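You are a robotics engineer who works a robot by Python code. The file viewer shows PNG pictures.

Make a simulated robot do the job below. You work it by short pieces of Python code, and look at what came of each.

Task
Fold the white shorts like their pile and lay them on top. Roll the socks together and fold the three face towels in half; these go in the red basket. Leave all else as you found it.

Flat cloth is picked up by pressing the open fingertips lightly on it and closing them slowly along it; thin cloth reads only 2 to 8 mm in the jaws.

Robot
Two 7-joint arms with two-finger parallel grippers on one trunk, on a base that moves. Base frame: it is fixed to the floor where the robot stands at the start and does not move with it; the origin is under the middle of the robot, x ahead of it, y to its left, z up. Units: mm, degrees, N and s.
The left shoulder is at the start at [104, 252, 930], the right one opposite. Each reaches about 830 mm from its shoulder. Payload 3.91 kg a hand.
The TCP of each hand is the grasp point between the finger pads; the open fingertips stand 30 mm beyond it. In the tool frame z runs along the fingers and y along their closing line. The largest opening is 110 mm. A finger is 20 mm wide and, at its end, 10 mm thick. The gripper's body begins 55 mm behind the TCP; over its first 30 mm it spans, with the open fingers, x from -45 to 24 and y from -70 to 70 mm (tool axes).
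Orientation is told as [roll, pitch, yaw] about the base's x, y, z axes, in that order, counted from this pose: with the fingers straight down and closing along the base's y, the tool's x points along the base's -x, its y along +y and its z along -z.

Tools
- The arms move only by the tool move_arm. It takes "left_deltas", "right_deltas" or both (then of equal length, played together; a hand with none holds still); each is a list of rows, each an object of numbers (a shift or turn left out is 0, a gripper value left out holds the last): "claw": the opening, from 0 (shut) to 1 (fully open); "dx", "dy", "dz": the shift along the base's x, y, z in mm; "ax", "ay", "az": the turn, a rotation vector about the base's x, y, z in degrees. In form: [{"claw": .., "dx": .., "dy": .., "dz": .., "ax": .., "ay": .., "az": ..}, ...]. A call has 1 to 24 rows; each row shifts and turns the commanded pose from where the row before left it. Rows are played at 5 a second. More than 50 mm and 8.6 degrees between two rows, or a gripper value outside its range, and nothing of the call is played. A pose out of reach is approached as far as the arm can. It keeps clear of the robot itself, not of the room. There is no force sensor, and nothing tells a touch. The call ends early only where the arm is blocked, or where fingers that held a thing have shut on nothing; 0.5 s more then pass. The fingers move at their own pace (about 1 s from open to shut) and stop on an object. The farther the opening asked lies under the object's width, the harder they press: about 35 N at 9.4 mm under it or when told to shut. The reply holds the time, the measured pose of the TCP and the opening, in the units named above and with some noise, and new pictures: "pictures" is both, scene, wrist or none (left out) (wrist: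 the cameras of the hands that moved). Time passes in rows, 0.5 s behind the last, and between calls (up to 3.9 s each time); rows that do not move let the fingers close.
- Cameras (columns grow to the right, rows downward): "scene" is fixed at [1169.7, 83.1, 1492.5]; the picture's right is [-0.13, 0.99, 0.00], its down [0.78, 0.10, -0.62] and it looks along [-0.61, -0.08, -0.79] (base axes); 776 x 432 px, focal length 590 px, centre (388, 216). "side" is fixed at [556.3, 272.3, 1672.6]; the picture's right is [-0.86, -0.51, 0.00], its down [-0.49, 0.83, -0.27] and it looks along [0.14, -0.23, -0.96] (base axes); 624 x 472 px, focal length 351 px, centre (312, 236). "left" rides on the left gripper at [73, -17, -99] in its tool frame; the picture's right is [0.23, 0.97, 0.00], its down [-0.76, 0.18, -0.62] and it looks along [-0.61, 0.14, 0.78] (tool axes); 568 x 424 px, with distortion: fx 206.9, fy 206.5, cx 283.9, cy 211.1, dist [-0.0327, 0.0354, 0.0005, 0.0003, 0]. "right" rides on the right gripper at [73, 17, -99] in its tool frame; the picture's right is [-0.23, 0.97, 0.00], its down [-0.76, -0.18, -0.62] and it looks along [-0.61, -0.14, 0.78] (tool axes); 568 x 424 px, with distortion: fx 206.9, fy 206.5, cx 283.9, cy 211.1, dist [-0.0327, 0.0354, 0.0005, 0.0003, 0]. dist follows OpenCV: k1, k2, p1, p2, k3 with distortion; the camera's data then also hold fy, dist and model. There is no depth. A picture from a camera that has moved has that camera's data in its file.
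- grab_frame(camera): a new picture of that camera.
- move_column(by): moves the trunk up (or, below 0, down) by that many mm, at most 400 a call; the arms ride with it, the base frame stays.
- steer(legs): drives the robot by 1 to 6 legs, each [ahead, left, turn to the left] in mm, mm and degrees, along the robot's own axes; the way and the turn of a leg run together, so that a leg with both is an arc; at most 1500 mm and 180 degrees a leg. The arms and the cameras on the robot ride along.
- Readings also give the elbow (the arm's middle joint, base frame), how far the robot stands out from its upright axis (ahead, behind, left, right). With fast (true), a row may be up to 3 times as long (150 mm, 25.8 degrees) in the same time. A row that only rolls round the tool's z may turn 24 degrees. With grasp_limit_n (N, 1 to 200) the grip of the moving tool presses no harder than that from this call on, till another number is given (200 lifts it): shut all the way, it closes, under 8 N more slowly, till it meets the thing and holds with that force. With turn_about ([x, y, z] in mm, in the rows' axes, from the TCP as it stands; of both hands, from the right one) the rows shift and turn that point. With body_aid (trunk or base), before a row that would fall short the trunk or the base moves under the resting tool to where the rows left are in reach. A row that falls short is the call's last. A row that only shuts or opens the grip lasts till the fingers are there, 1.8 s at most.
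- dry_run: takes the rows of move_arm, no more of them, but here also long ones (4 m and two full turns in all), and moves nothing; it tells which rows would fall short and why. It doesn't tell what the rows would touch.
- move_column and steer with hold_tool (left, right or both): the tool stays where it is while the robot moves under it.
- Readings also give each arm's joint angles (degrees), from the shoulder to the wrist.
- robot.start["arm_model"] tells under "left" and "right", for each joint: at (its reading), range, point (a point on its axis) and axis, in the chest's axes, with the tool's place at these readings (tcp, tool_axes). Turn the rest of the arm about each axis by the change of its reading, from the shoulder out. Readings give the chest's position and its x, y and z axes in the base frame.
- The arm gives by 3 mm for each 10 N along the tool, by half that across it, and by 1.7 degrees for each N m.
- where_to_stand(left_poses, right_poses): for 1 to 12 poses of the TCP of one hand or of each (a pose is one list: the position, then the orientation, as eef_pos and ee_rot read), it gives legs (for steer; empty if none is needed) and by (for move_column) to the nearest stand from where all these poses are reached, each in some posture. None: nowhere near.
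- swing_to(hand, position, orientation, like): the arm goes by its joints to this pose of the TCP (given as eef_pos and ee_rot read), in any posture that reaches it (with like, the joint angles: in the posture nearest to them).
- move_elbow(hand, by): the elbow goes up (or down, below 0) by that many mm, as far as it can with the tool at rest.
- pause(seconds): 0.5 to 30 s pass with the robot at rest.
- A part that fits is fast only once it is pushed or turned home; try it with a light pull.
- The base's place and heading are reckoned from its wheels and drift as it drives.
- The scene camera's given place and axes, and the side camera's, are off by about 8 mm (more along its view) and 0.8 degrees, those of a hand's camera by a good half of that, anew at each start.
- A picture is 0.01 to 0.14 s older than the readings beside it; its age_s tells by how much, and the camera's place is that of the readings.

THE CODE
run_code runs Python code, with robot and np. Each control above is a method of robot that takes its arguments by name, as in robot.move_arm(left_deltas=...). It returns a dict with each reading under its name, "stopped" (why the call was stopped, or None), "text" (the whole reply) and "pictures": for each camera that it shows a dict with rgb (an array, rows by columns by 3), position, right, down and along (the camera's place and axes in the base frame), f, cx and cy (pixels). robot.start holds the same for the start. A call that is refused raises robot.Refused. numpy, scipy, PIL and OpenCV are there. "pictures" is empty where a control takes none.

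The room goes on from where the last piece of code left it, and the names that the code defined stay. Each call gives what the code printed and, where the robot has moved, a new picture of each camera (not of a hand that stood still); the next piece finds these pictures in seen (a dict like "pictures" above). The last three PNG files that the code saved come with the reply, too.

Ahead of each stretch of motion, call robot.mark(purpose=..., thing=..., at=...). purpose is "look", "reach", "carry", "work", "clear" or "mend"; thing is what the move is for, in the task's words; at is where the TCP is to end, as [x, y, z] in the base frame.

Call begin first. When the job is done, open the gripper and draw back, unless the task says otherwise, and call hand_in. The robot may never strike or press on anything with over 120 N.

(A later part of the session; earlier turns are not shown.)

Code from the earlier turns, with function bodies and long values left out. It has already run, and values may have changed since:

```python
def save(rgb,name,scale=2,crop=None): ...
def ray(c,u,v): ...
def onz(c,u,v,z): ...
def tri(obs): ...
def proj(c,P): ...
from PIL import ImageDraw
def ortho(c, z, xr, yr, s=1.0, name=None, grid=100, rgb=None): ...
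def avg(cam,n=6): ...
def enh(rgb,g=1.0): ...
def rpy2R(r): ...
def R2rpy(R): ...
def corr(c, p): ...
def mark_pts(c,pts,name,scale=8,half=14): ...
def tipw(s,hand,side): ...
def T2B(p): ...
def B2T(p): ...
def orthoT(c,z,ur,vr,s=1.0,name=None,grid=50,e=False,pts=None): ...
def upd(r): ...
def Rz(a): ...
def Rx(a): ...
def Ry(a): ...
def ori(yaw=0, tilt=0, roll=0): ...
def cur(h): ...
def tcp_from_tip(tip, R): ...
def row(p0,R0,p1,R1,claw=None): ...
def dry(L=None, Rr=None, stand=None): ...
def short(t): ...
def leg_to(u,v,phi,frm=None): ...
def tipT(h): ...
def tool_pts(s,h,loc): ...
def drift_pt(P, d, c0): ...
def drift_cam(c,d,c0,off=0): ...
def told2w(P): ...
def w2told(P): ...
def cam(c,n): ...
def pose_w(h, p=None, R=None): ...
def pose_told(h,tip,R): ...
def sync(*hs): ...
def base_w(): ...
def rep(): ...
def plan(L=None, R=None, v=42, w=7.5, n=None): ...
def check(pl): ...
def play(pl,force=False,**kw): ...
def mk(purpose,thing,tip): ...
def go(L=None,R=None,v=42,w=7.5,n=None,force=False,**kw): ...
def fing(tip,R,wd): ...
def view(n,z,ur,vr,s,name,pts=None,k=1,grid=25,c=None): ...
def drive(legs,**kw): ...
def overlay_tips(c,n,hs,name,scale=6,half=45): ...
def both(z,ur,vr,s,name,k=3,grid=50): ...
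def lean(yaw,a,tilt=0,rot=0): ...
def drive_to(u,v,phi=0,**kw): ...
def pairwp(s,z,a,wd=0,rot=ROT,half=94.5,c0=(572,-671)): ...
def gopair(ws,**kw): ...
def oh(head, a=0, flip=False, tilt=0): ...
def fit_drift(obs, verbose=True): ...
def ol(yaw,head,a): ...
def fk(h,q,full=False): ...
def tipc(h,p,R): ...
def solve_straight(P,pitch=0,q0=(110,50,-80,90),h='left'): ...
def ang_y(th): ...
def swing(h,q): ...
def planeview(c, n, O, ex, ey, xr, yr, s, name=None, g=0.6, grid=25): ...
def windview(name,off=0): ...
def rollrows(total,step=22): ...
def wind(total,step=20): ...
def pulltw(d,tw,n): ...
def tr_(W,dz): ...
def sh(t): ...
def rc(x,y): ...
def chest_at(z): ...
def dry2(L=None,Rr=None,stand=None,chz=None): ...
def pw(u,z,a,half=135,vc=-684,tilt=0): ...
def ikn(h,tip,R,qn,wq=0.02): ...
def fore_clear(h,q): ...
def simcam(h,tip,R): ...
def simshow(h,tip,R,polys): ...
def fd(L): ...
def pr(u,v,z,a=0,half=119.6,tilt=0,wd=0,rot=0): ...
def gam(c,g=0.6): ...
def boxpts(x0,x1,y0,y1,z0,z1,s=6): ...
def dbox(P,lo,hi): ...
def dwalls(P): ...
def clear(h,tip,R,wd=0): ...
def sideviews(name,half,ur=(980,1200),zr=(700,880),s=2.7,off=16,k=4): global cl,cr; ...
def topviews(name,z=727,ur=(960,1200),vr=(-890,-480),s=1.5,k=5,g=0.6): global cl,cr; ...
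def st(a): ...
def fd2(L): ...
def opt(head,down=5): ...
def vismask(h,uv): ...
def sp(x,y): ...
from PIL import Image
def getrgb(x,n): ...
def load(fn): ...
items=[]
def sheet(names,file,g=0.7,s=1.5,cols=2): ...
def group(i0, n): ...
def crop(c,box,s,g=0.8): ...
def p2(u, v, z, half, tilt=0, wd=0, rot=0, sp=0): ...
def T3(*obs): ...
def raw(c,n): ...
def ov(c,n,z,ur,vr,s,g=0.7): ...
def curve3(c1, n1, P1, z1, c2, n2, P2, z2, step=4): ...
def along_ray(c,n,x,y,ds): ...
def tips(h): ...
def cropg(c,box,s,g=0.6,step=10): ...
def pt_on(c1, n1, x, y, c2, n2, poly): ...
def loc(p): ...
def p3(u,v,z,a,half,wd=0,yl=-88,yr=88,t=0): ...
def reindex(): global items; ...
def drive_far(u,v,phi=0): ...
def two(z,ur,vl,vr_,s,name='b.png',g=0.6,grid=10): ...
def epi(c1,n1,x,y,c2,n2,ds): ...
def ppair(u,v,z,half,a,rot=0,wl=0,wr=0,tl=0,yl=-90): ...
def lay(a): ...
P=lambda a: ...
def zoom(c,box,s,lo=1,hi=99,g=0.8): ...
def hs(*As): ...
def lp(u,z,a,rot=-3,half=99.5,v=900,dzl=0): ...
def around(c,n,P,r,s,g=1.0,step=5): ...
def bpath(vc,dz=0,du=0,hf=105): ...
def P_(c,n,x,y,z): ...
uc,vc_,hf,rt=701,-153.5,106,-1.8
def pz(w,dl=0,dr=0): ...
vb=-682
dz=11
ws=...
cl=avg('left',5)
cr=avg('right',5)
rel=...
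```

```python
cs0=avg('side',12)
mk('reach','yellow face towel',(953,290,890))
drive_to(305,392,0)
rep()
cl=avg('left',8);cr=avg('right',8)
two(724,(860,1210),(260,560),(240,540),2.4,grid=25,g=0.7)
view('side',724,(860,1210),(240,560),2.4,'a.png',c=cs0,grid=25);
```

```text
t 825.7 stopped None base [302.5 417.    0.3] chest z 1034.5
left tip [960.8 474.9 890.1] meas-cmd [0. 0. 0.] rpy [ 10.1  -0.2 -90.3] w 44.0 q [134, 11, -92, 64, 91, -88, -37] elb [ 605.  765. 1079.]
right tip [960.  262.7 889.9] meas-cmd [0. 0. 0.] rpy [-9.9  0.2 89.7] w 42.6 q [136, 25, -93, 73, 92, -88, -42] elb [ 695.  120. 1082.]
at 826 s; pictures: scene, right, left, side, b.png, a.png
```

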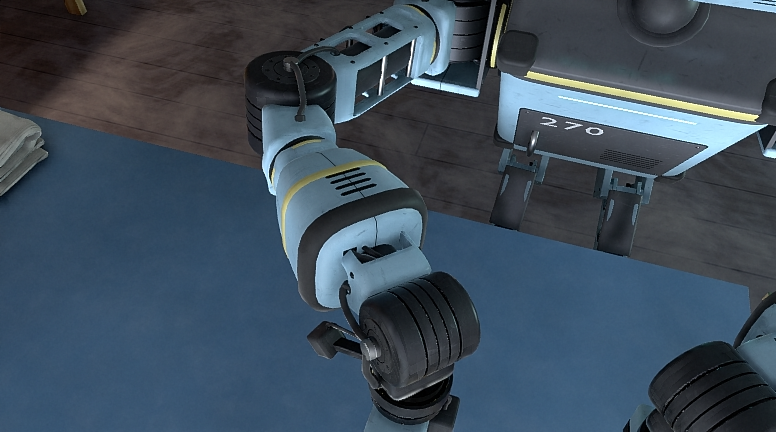

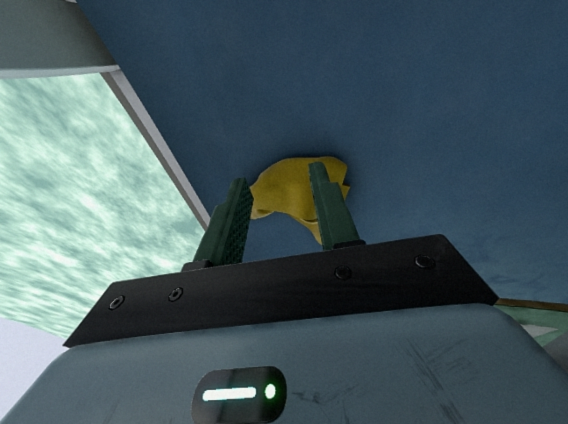

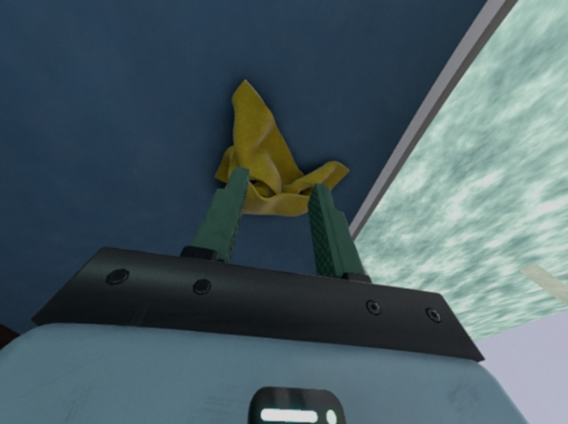

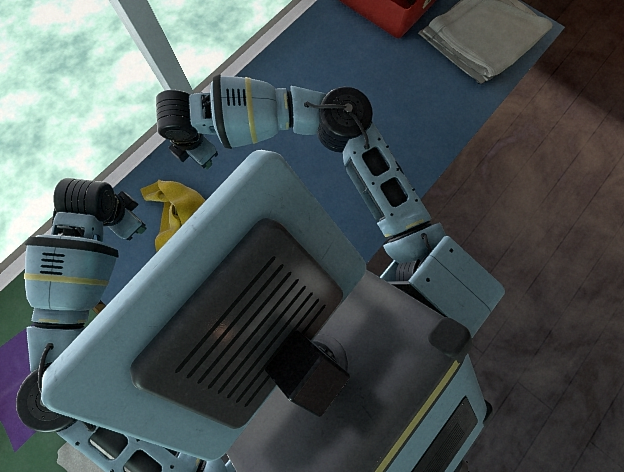

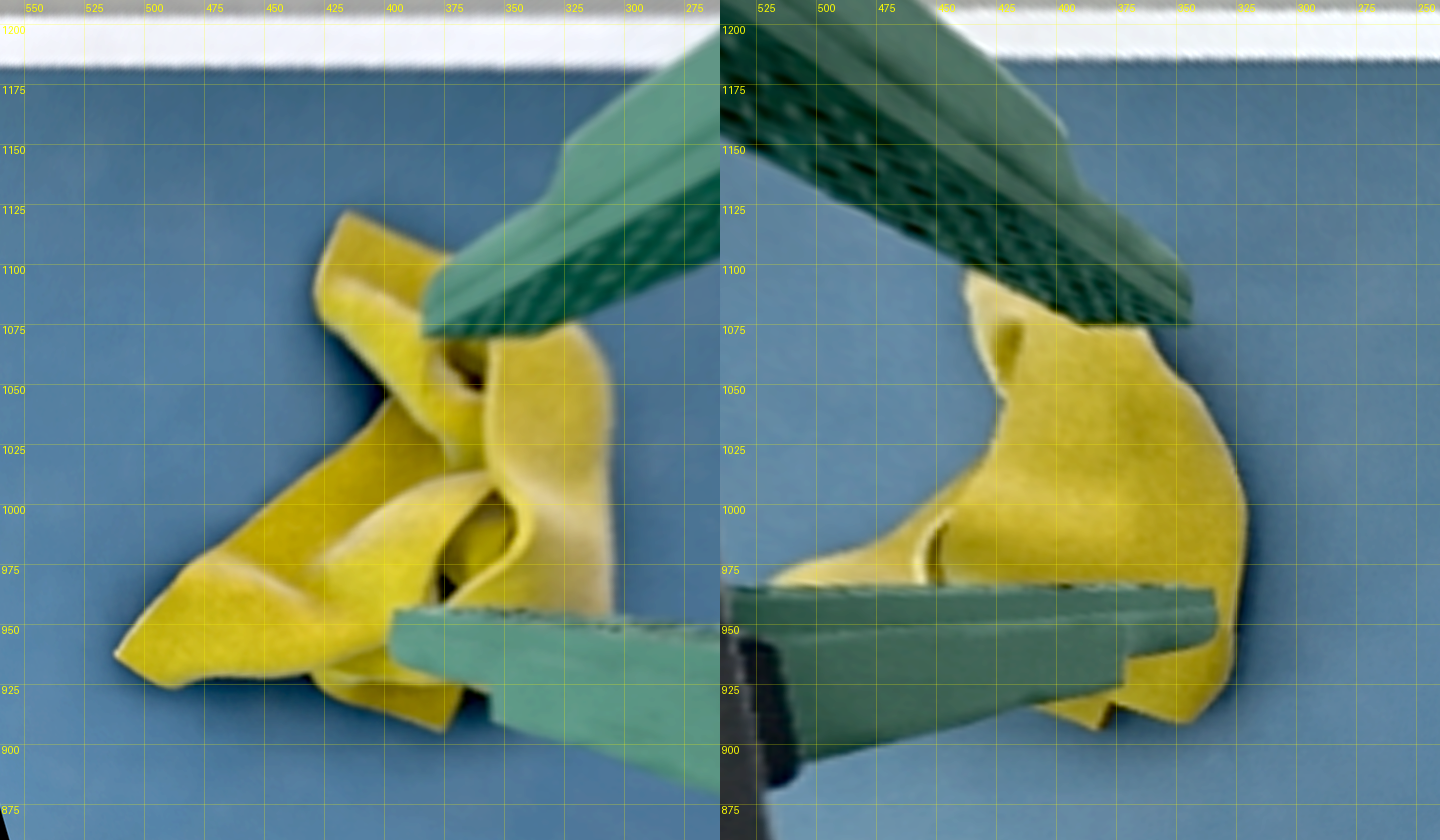

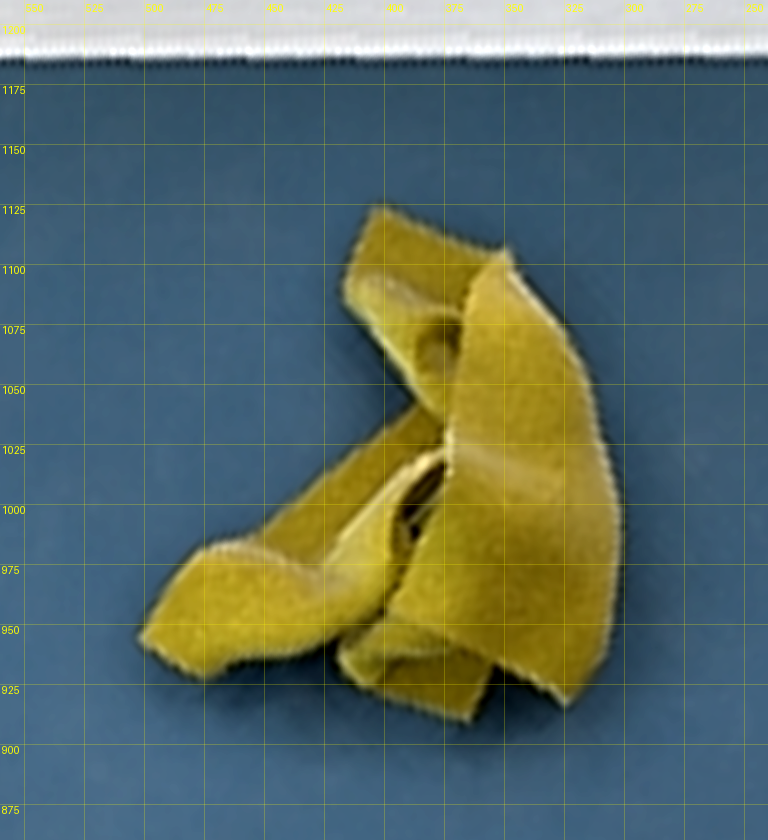

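```python
fd([(cl,'left',(905,376,723),(910,364)),(cl,'left',(1122,416,723),(1125,403)),(cr,'right',(906,383,723),(910,364))])
rep()
clY,crY=cl,cr
hs(cropg(cl,(200,70,360,230),6,g=0.6),cropg(cr,(235,140,365,255),7,g=0.5)).save('w.png')
reindex()
last=None;L=[]
for i,m,j in items[-900:]:
    if m!='right':continue
    key=tuple(np.round(np.array(j['position'])/4))
    if key!=last: L.append(i)
    last=key
print(L)
```

```text
drift [ 54.84 -30.96  -8.72] was [55.5 -7.   0. ] -9.47 res [-0.8 -3.7  0.7  0.1  0.1  3.3]
t 825.7 stopped None base [306.2 393.3   1. ] chest z 1034.5
left tip [963.7 459.9 890.1] meas-cmd [0. 0. 0.] rpy [ 10.1  -0.2 -89.6] w 44.0 q [134, 11, -92, 64, 91, -88, -37] elb [ 605.  765. 1079.]
right tip [965.7 247.7 889.9] meas-cmd [0. 0. 0.] rpy [-9.9  0.2 90.4] w 42.6 q [136, 25, -93, 73, 92, -88, -42] elb [ 695.  120. 1082.]
[1745, 1758, 1769, 1796, 1836, 1866, 1875, 1884, 1892, 1936, 1945, 2012, 2052, 2075, 2096, 2111, 2123, 2128, 2144, 2161, 2170, 2182, 2189, 2200, 2237, 2272, 2304, 2415, 2471, 2491, 2510, 2526, 2555, 2585, 2628, 2653, 2665, 2679, 2698, 2712, 2727, 2739, 2749, 2766, 2779, 2792, 2817, 2834, 2851, 2863, 2879, 2892, 2905, 2918, 2945]
at 826 s; pictures: w.png
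```

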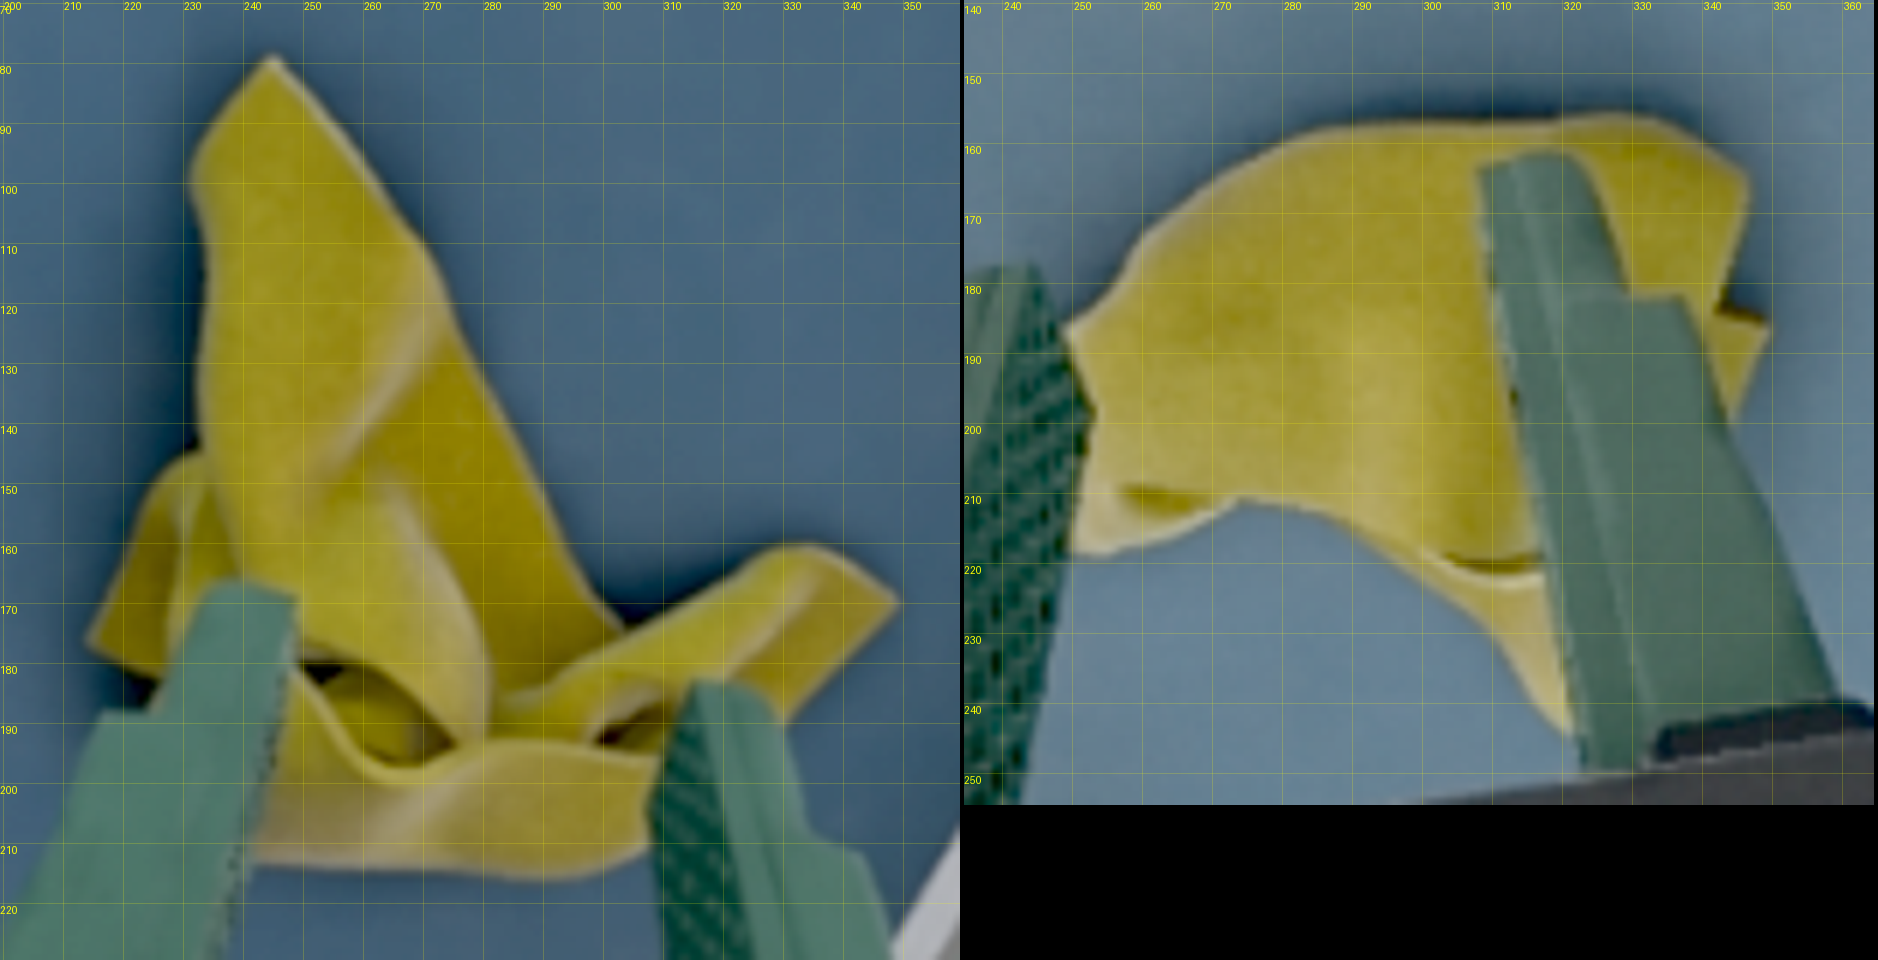

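```python
c1=group(2510,'right');c2=group(2526,'right');c3=group(2739,'right');c4=group(2766,'right')
print(c1['n'],c2['n'],c3['n'],c4['n'])
hs(zoom(c1,(0,130,155,240),6),zoom(c2,(0,160,155,255),6)).save('w.png')
hs(zoom(c3,(90,175,215,270),7),zoom(c4,(150,45,270,170),6.5)).save('a.png')
```

```text
7 9 4 6
at 826 s; pictures: w.png, a.png
```

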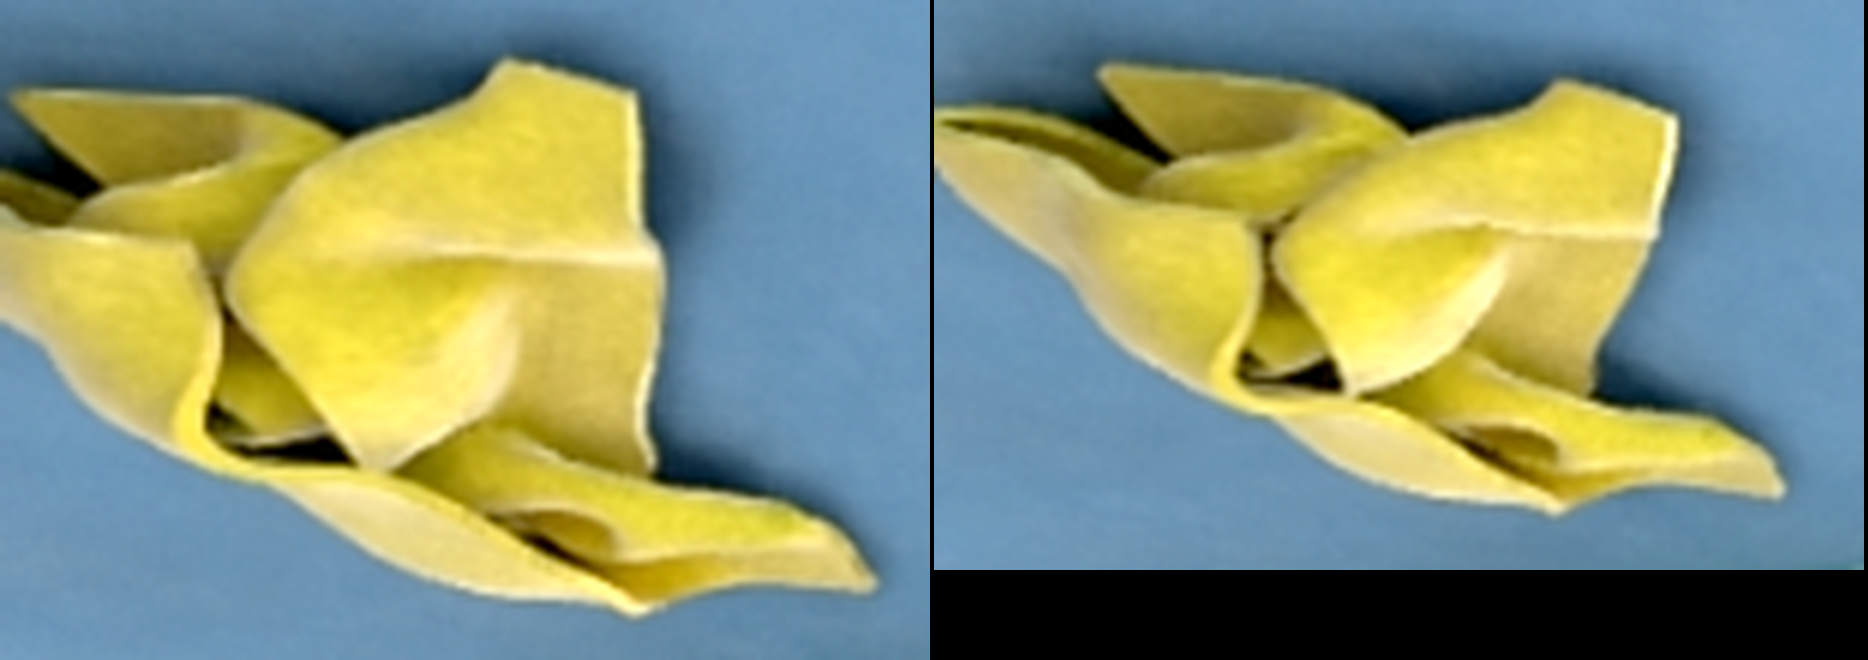

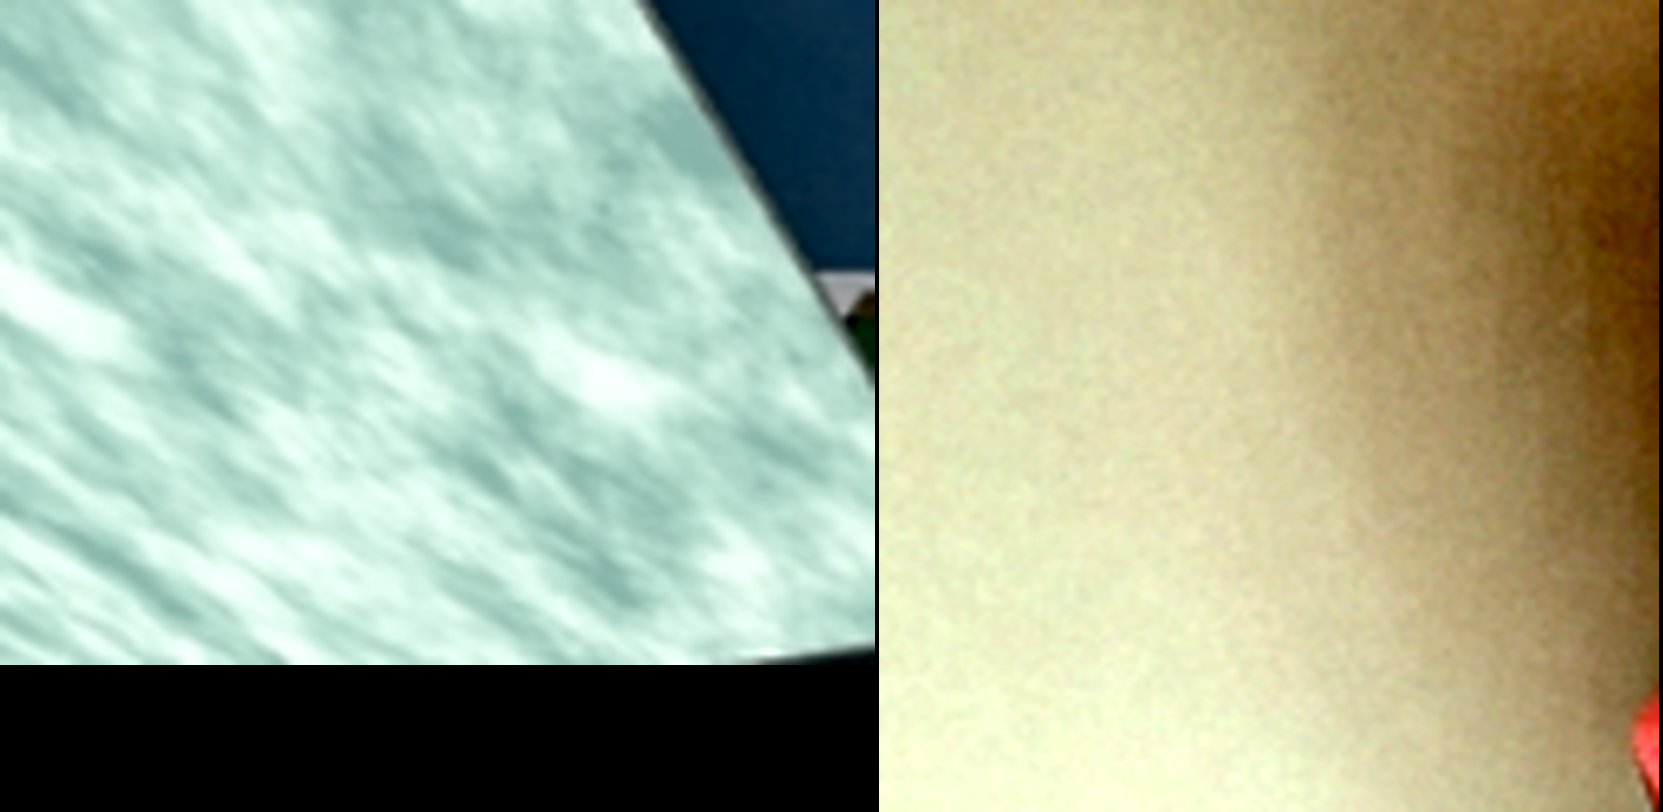

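```python
def sp(u,v): return tuple(proj(cam(cs0,'side'),T2B(np.array([u,v,724.]))))
print('Y4',T3((cl,'left',245,78.5),(cs0,'side',*sp(944,502))))
print('Y4b',T3((cl,'left',231,98),(cs0,'side',*sp(928,476))))
print('Y4c',T3((cl,'left',271,112),(cs0,'side',*sp(982,478))))
print('Y1',T3((cl,'left',213.5,176.5),(cr,'right',349.5,185.5)),T3((cl,'left',213.5,176.5),(cs0,'side',*sp(910,364))))
print('Y1b',T3((cl,'left',232,144.5),(cs0,'side',*sp(936,419))))
print('Y3',T3((cr,'right',346.5,165),(cs0,'side',*sp(916,323))))
two(726,(880,1040),(400,540),(300,440),4.5,grid=10,g=0.7)
view('side',726,(880,1040),(300,540),4.5,'a.png',c=cs0,grid=10);
```

```text
Y4 (array([938.9, 499.9, 735.5]), array([0.6, 0.6]))
Y4b (array([925.8, 475.3, 729.1]), array([0.1, 0.1]))
Y4c (array([971.8, 474.5, 746.4]), array([1.6, 1.6]))
Y1 (array([909.8, 363. , 728.2]), array([0.6, 0.6])) (array([908.6, 363.6, 728.4]), array([0.7, 0.7]))
Y1b (array([931.9, 418.8, 732.1]), array([0.3, 0.3]))
Y3 (array([913.1, 324. , 732.4]), array([1., 1.]))
at 826 s; pictures: b.png, a.png
```

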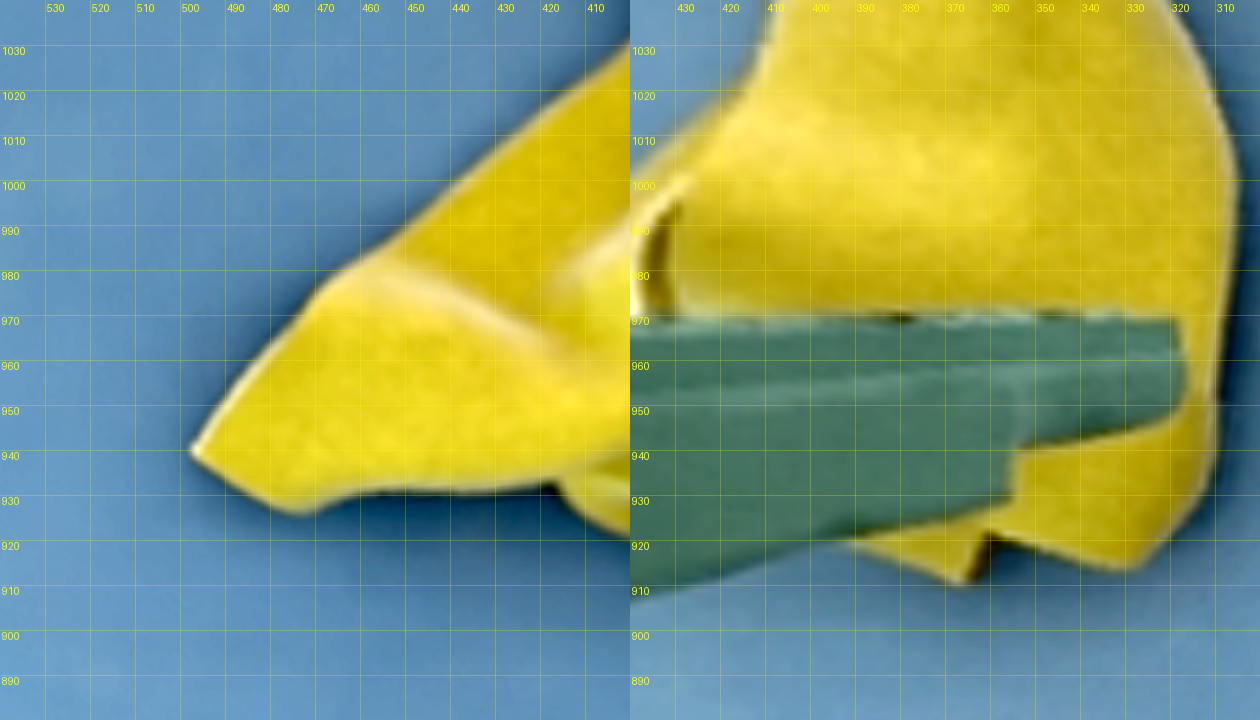

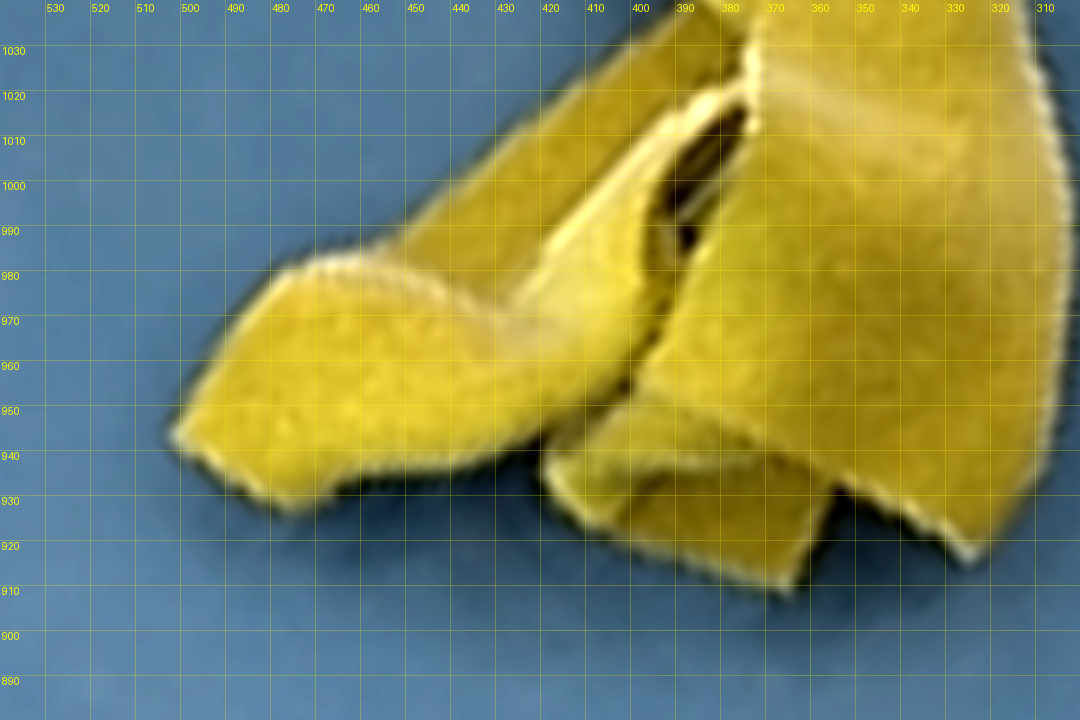

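```python
RL=ori(-78,28);RR=ori(-18,0)
pL=np.array([946,478,722.5]);pR=np.array([922,378.5,722])
Lw=[(pL+[-4,22,60],ori(-80,24),48),(pL+[0,5,22],RL,48),(pL,RL,48),(pL,RL,0),(pL,RL,0)]
Rw=[(pR+[-4,-22,70],ori(-8,0),38),(pR+[-2,0,24],RR,38),(pR,RR,38),(pR,RR,0),(pR,RR,0)]
pl=plan(Lw,Rw,[40,26,12,10,10],7.5,[1,2,2,7,1]);print(check(pl))
```

```text
(27, 'every row is in reach')
at 826 s; pictures: scene, side
```

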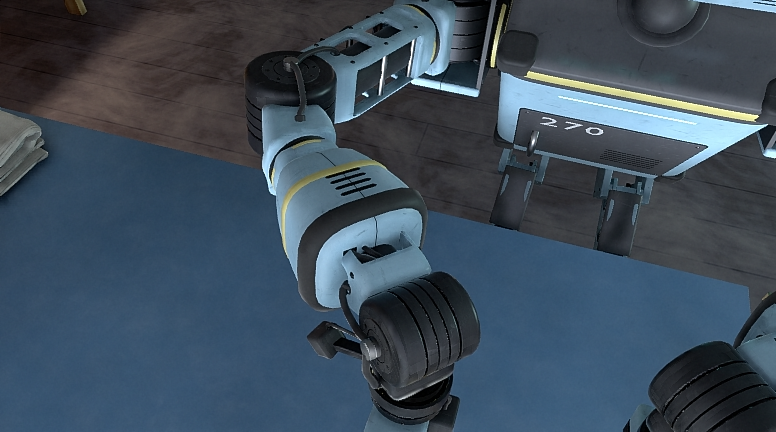

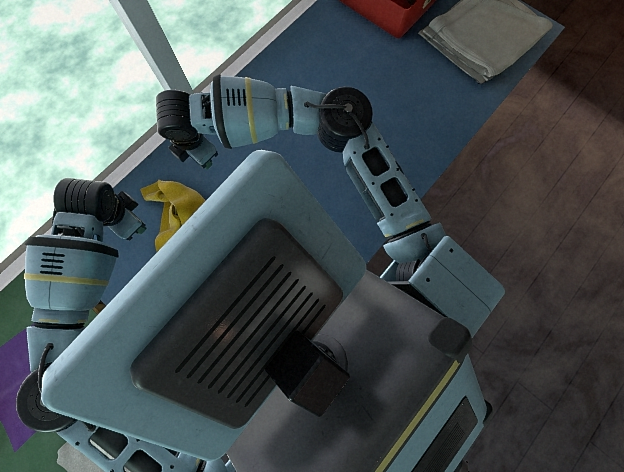

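```python
pR=np.array([922,381,722])
mk('reach','yellow face towel',pR)
print(go(L=[(pL+[-4,26,75],ori(-82,22),48),(pL+[0,10,38],RL,48)],R=[(pR+[-6,-26,85],ori(5,0),38),(pR+[-4,0,42],RR,38)],v=[40,26]))
rep()
cl=avg('left',6);cr=avg('right',6)
def fingers(h,tip,R,wd):
    t=tcp_from_tip(np.array(tip,float),R)+30*R[:,2]
    return [[t+R[:,0]*a+R[:,1]*s*(wd/2+b) for a,b in((-10,0),(10,0),(10,10),(-10,10),(-10,0))] for s in(1,-1)]
def over(c,n,box,s,polys,g=0.6):
    I=Image.fromarray(cropg(c,box,s,g=g));d=ImageDraw.Draw(I)
    for P in polys:
        q=[proj(cam(c,n),T2B(np.array(p,float))) for p in P];d.line([((x-box[0]+.5)*s,(y-box[1]+.5)*s) for x,y in q],fill=(255,0,0),width=2)
    return np.array(I)
hs(over(cl,'left',(200,90,370,250),5,fingers('left',pL+[0,0,3],RL,48)),over(cr,'right',(190,90,360,250),5,fingers('right',pR+[0,0,3],RR,38))).save('w.png')
```

```text
True
t 829.4 stopped None base [306.1 393.1   1. ] chest z 1034.3
left tip [945.9 487.3 760.9] meas-cmd [-0.1 -0.7  0.4] rpy [ -0.2 -27.8 -77.8] w 47.2 q [115, 29, -85, 75, 98, -65, -37] elb [562. 859. 973.]
right tip [918.1 380.5 764. ] meas-cmd [ 0.1 -0.5  0. ] rpy [  0.   0. -18.] w 39.6 q [125, 7, -98, 63, 94, -83, 75] elb [ 702.  226. 1021.]
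at 829 s; pictures: scene, right, left, side, w.png
```

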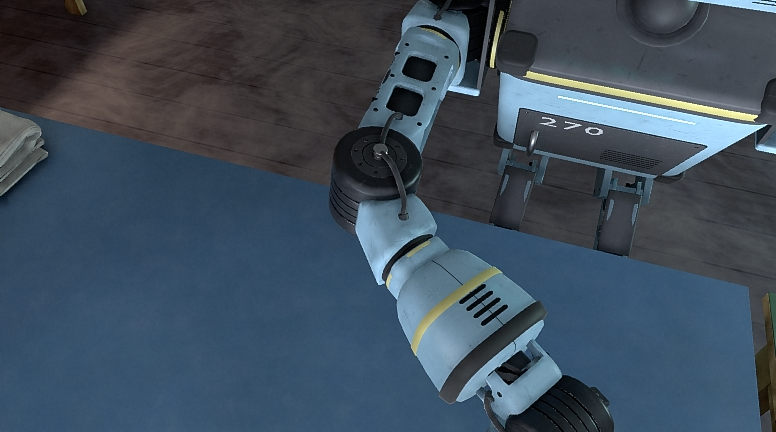

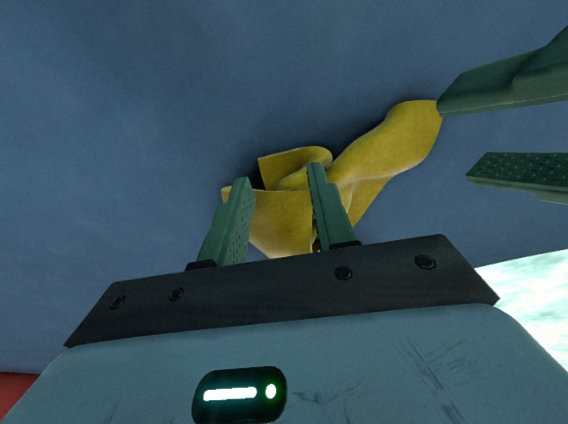

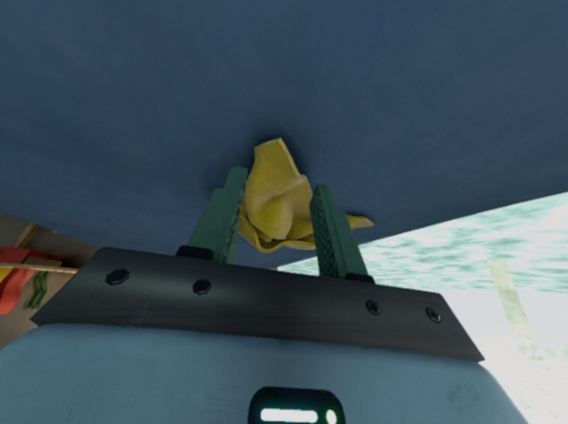

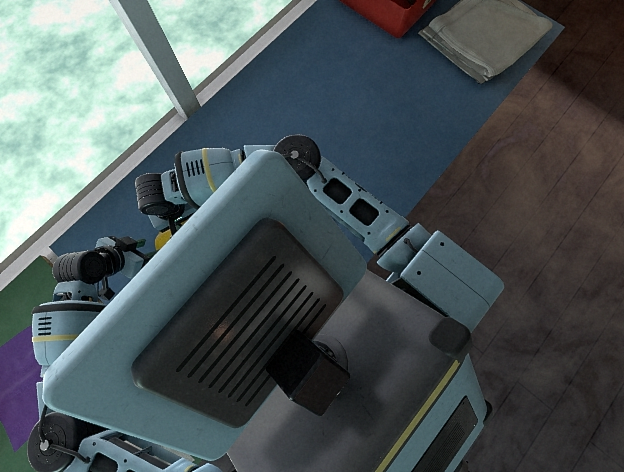

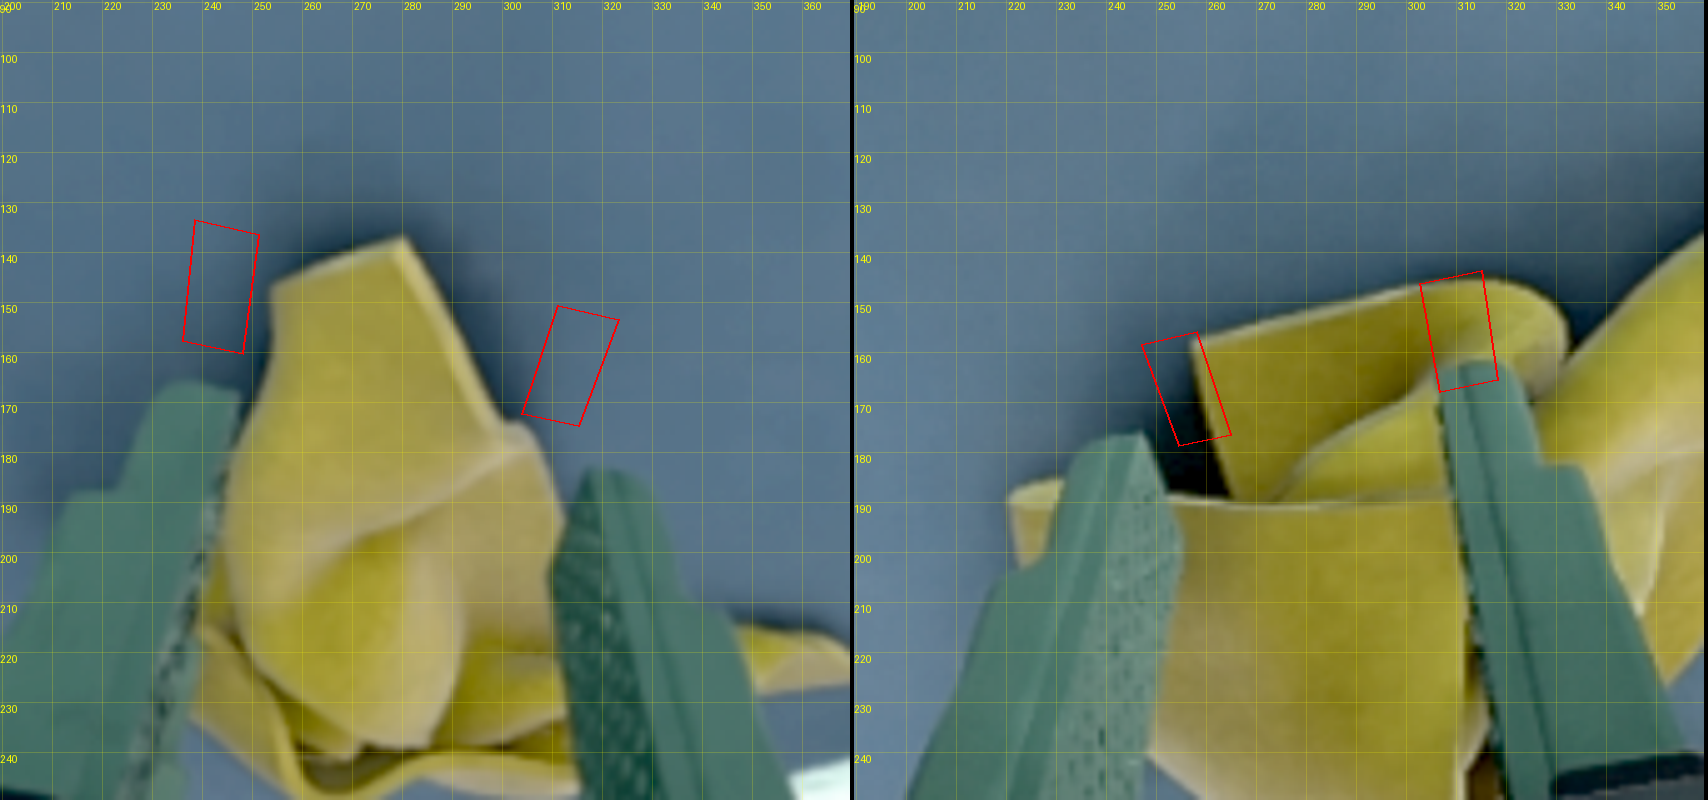

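```python
pR=np.array([921,381,722]);pL=np.array([946,476,722.5])
print(go(L=[(pL+[0,2,14],RL,48),(pL,RL,48),(pL,RL,0),(pL,RL,0)],R=[(pR+[-2,0,15],RR,39),(pR,RR,39),(pR,RR,0),(pR,RR,0)],v=[20,10,10,10],n=[1,2,7,1]))
rep()
cl=avg('left',4);cr=avg('right',4)
hs(cropg(cl,(200,110,370,270),5,g=0.6),cropg(cr,(190,110,360,270),5,g=0.6)).save('w.png')
```

```text
True
t 838.1 stopped None base [306.2 393.2   1. ] chest z 1034.5
left tip [945.4 475.4 723.3] meas-cmd [-0.6 -0.6  0.8] rpy [  0.1 -28.  -77.9] w 4.2 q [111, 27, -86, 73, 96, -62, -37] elb [566. 848. 952.]
right tip [921.5 382.8 727.3] meas-cmd [0.5 1.8 5.3] rpy [  0.5  -0.2 -17.8] w 8.0 q [121, 6, -99, 61, 92, -80, 74] elb [ 701.  232. 1001.]
at 838 s; pictures: scene, right, left, side, w.png
```

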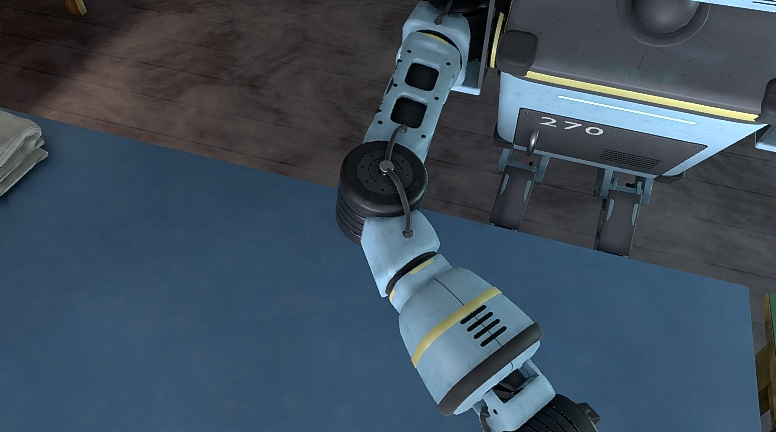

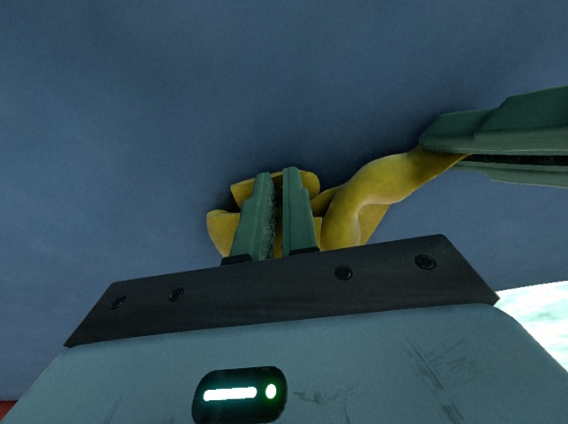

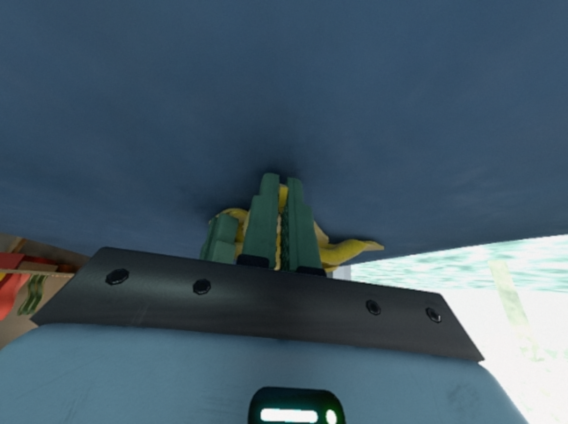

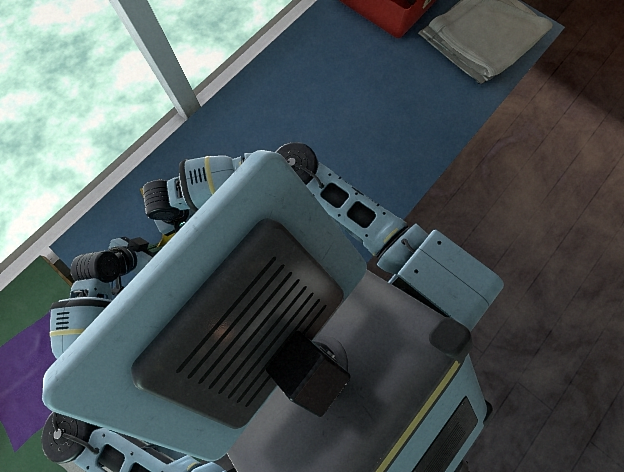

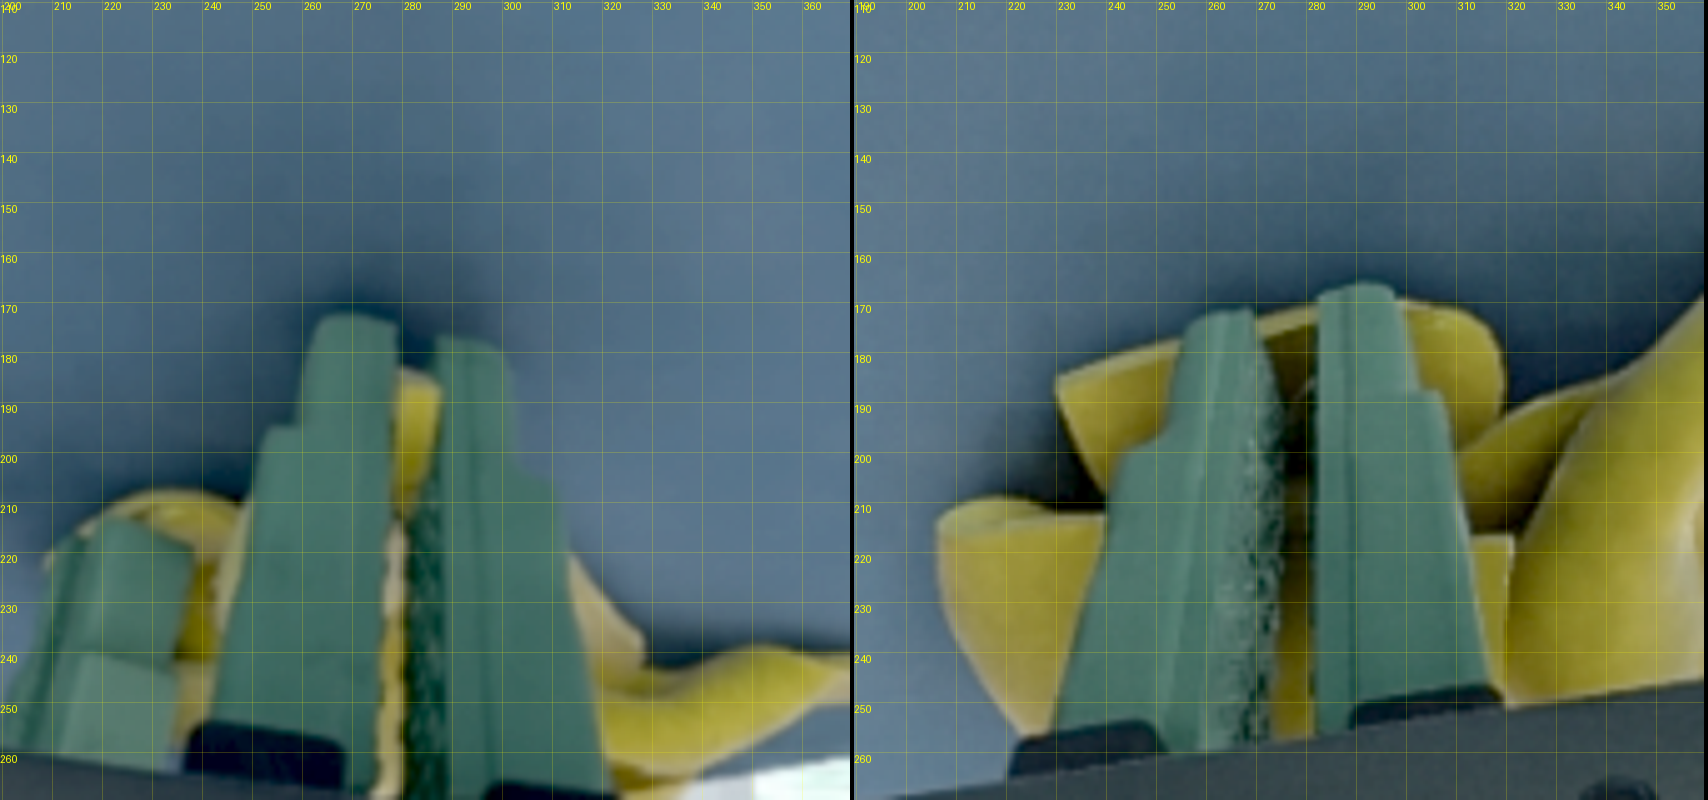

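```python
cl=avg('left',12);cr=avg('right',12)
hs(zoom(cr,(225,155,330,265),9,g=0.5,hi=97),zoom(cl,(195,190,275,265),10,g=0.7)).save('w.png')
```

```text
at 838 s; pictures: w.png
```

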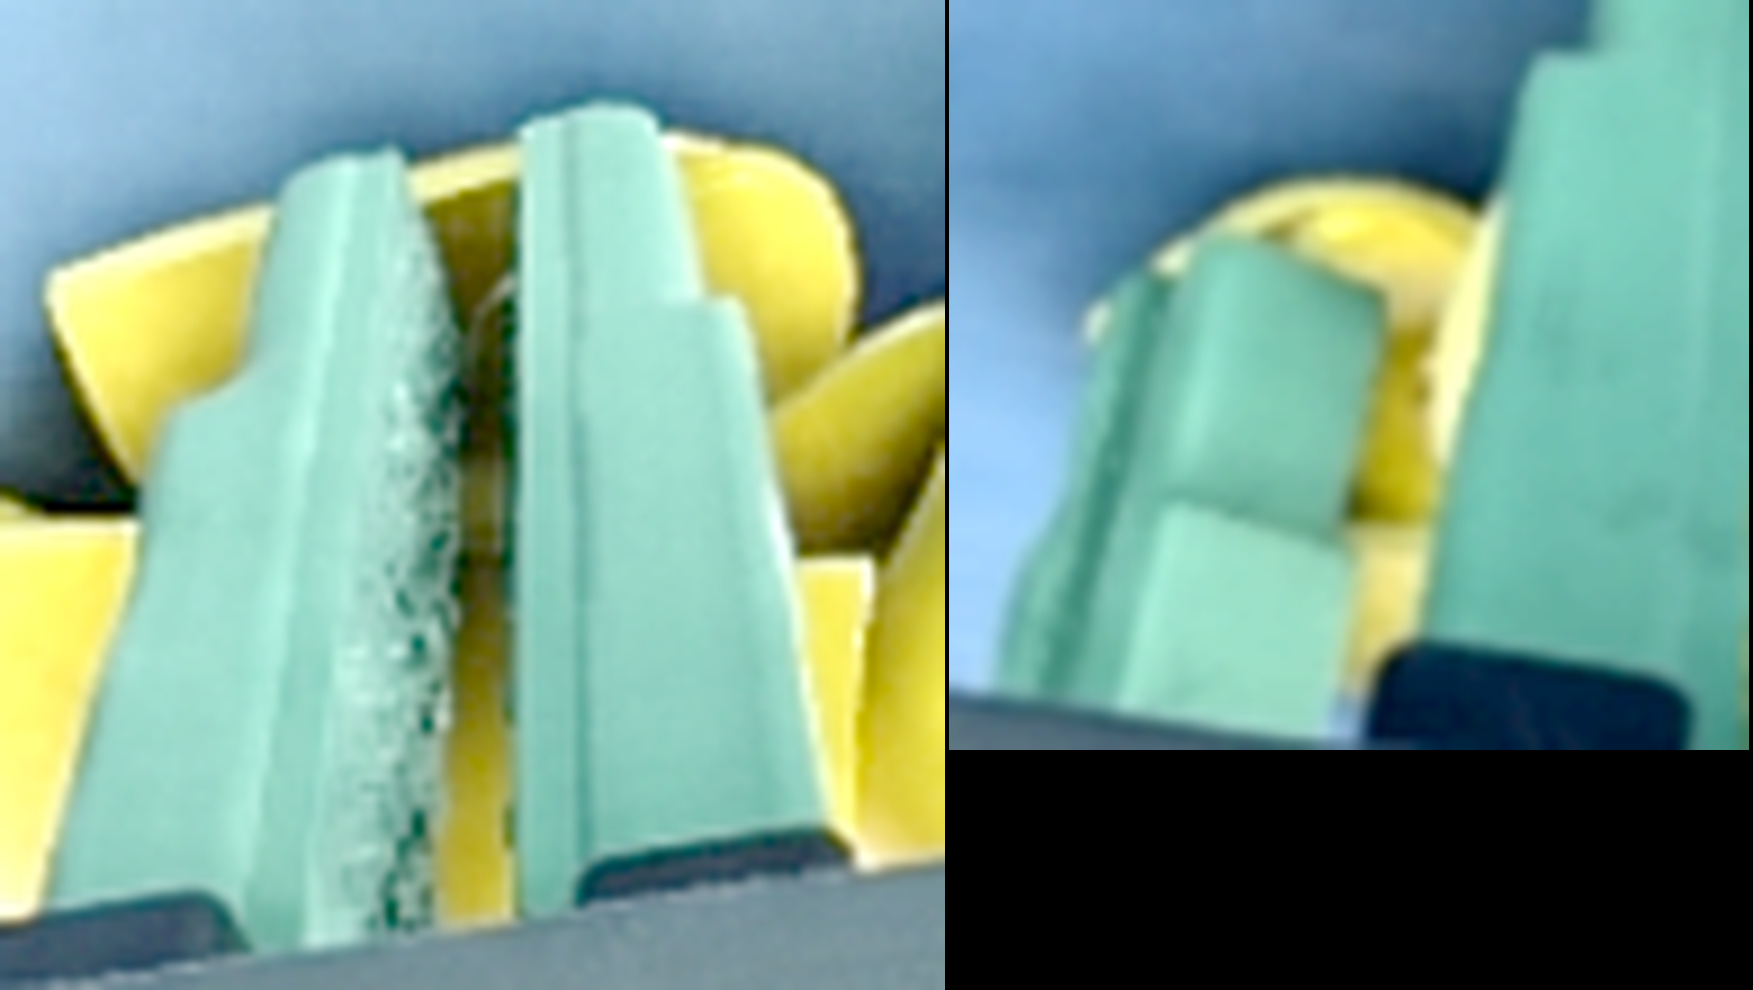

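```python
mk('work','yellow face towel: lift it by two corners',(900,330,1040))
print(go(L=[(pL+[0,4,30],RL,0),(pL+[-8,28,90],ori(-78,20),0)],R=[(pR+[0,0,30],RR,0),(pR+[-6,-14,90],ori(-12,0),0)],v=[14,24]))
rep()
cl=avg('left',4);cr=avg('right',4)
hs(cropg(cl,(170,80,370,270),4.5,g=0.6),cropg(cr,(190,80,420,270),4.5,g=0.6)).save('w.png')
```

```text
True
t 839.8 stopped None base [306.1 393.1   1. ] chest z 1035.9
left tip [938.  503.3 812.8] meas-cmd [-0.  -0.7  0.3] rpy [ -0.1 -19.8 -77.9] w 4.2 q [122, 28, -86, 76, 97, -75, -32] elb [ 568.  857. 1011.]
right tip [914.8 366.5 812.4] meas-cmd [-0.2 -0.5  0.4] rpy [ -0.1   0.1 -12.1] w 3.2 q [129, 10, -96, 67, 96, -87, 70] elb [ 703.  209. 1048.]
at 840 s; pictures: scene, right, left, side, w.png
```

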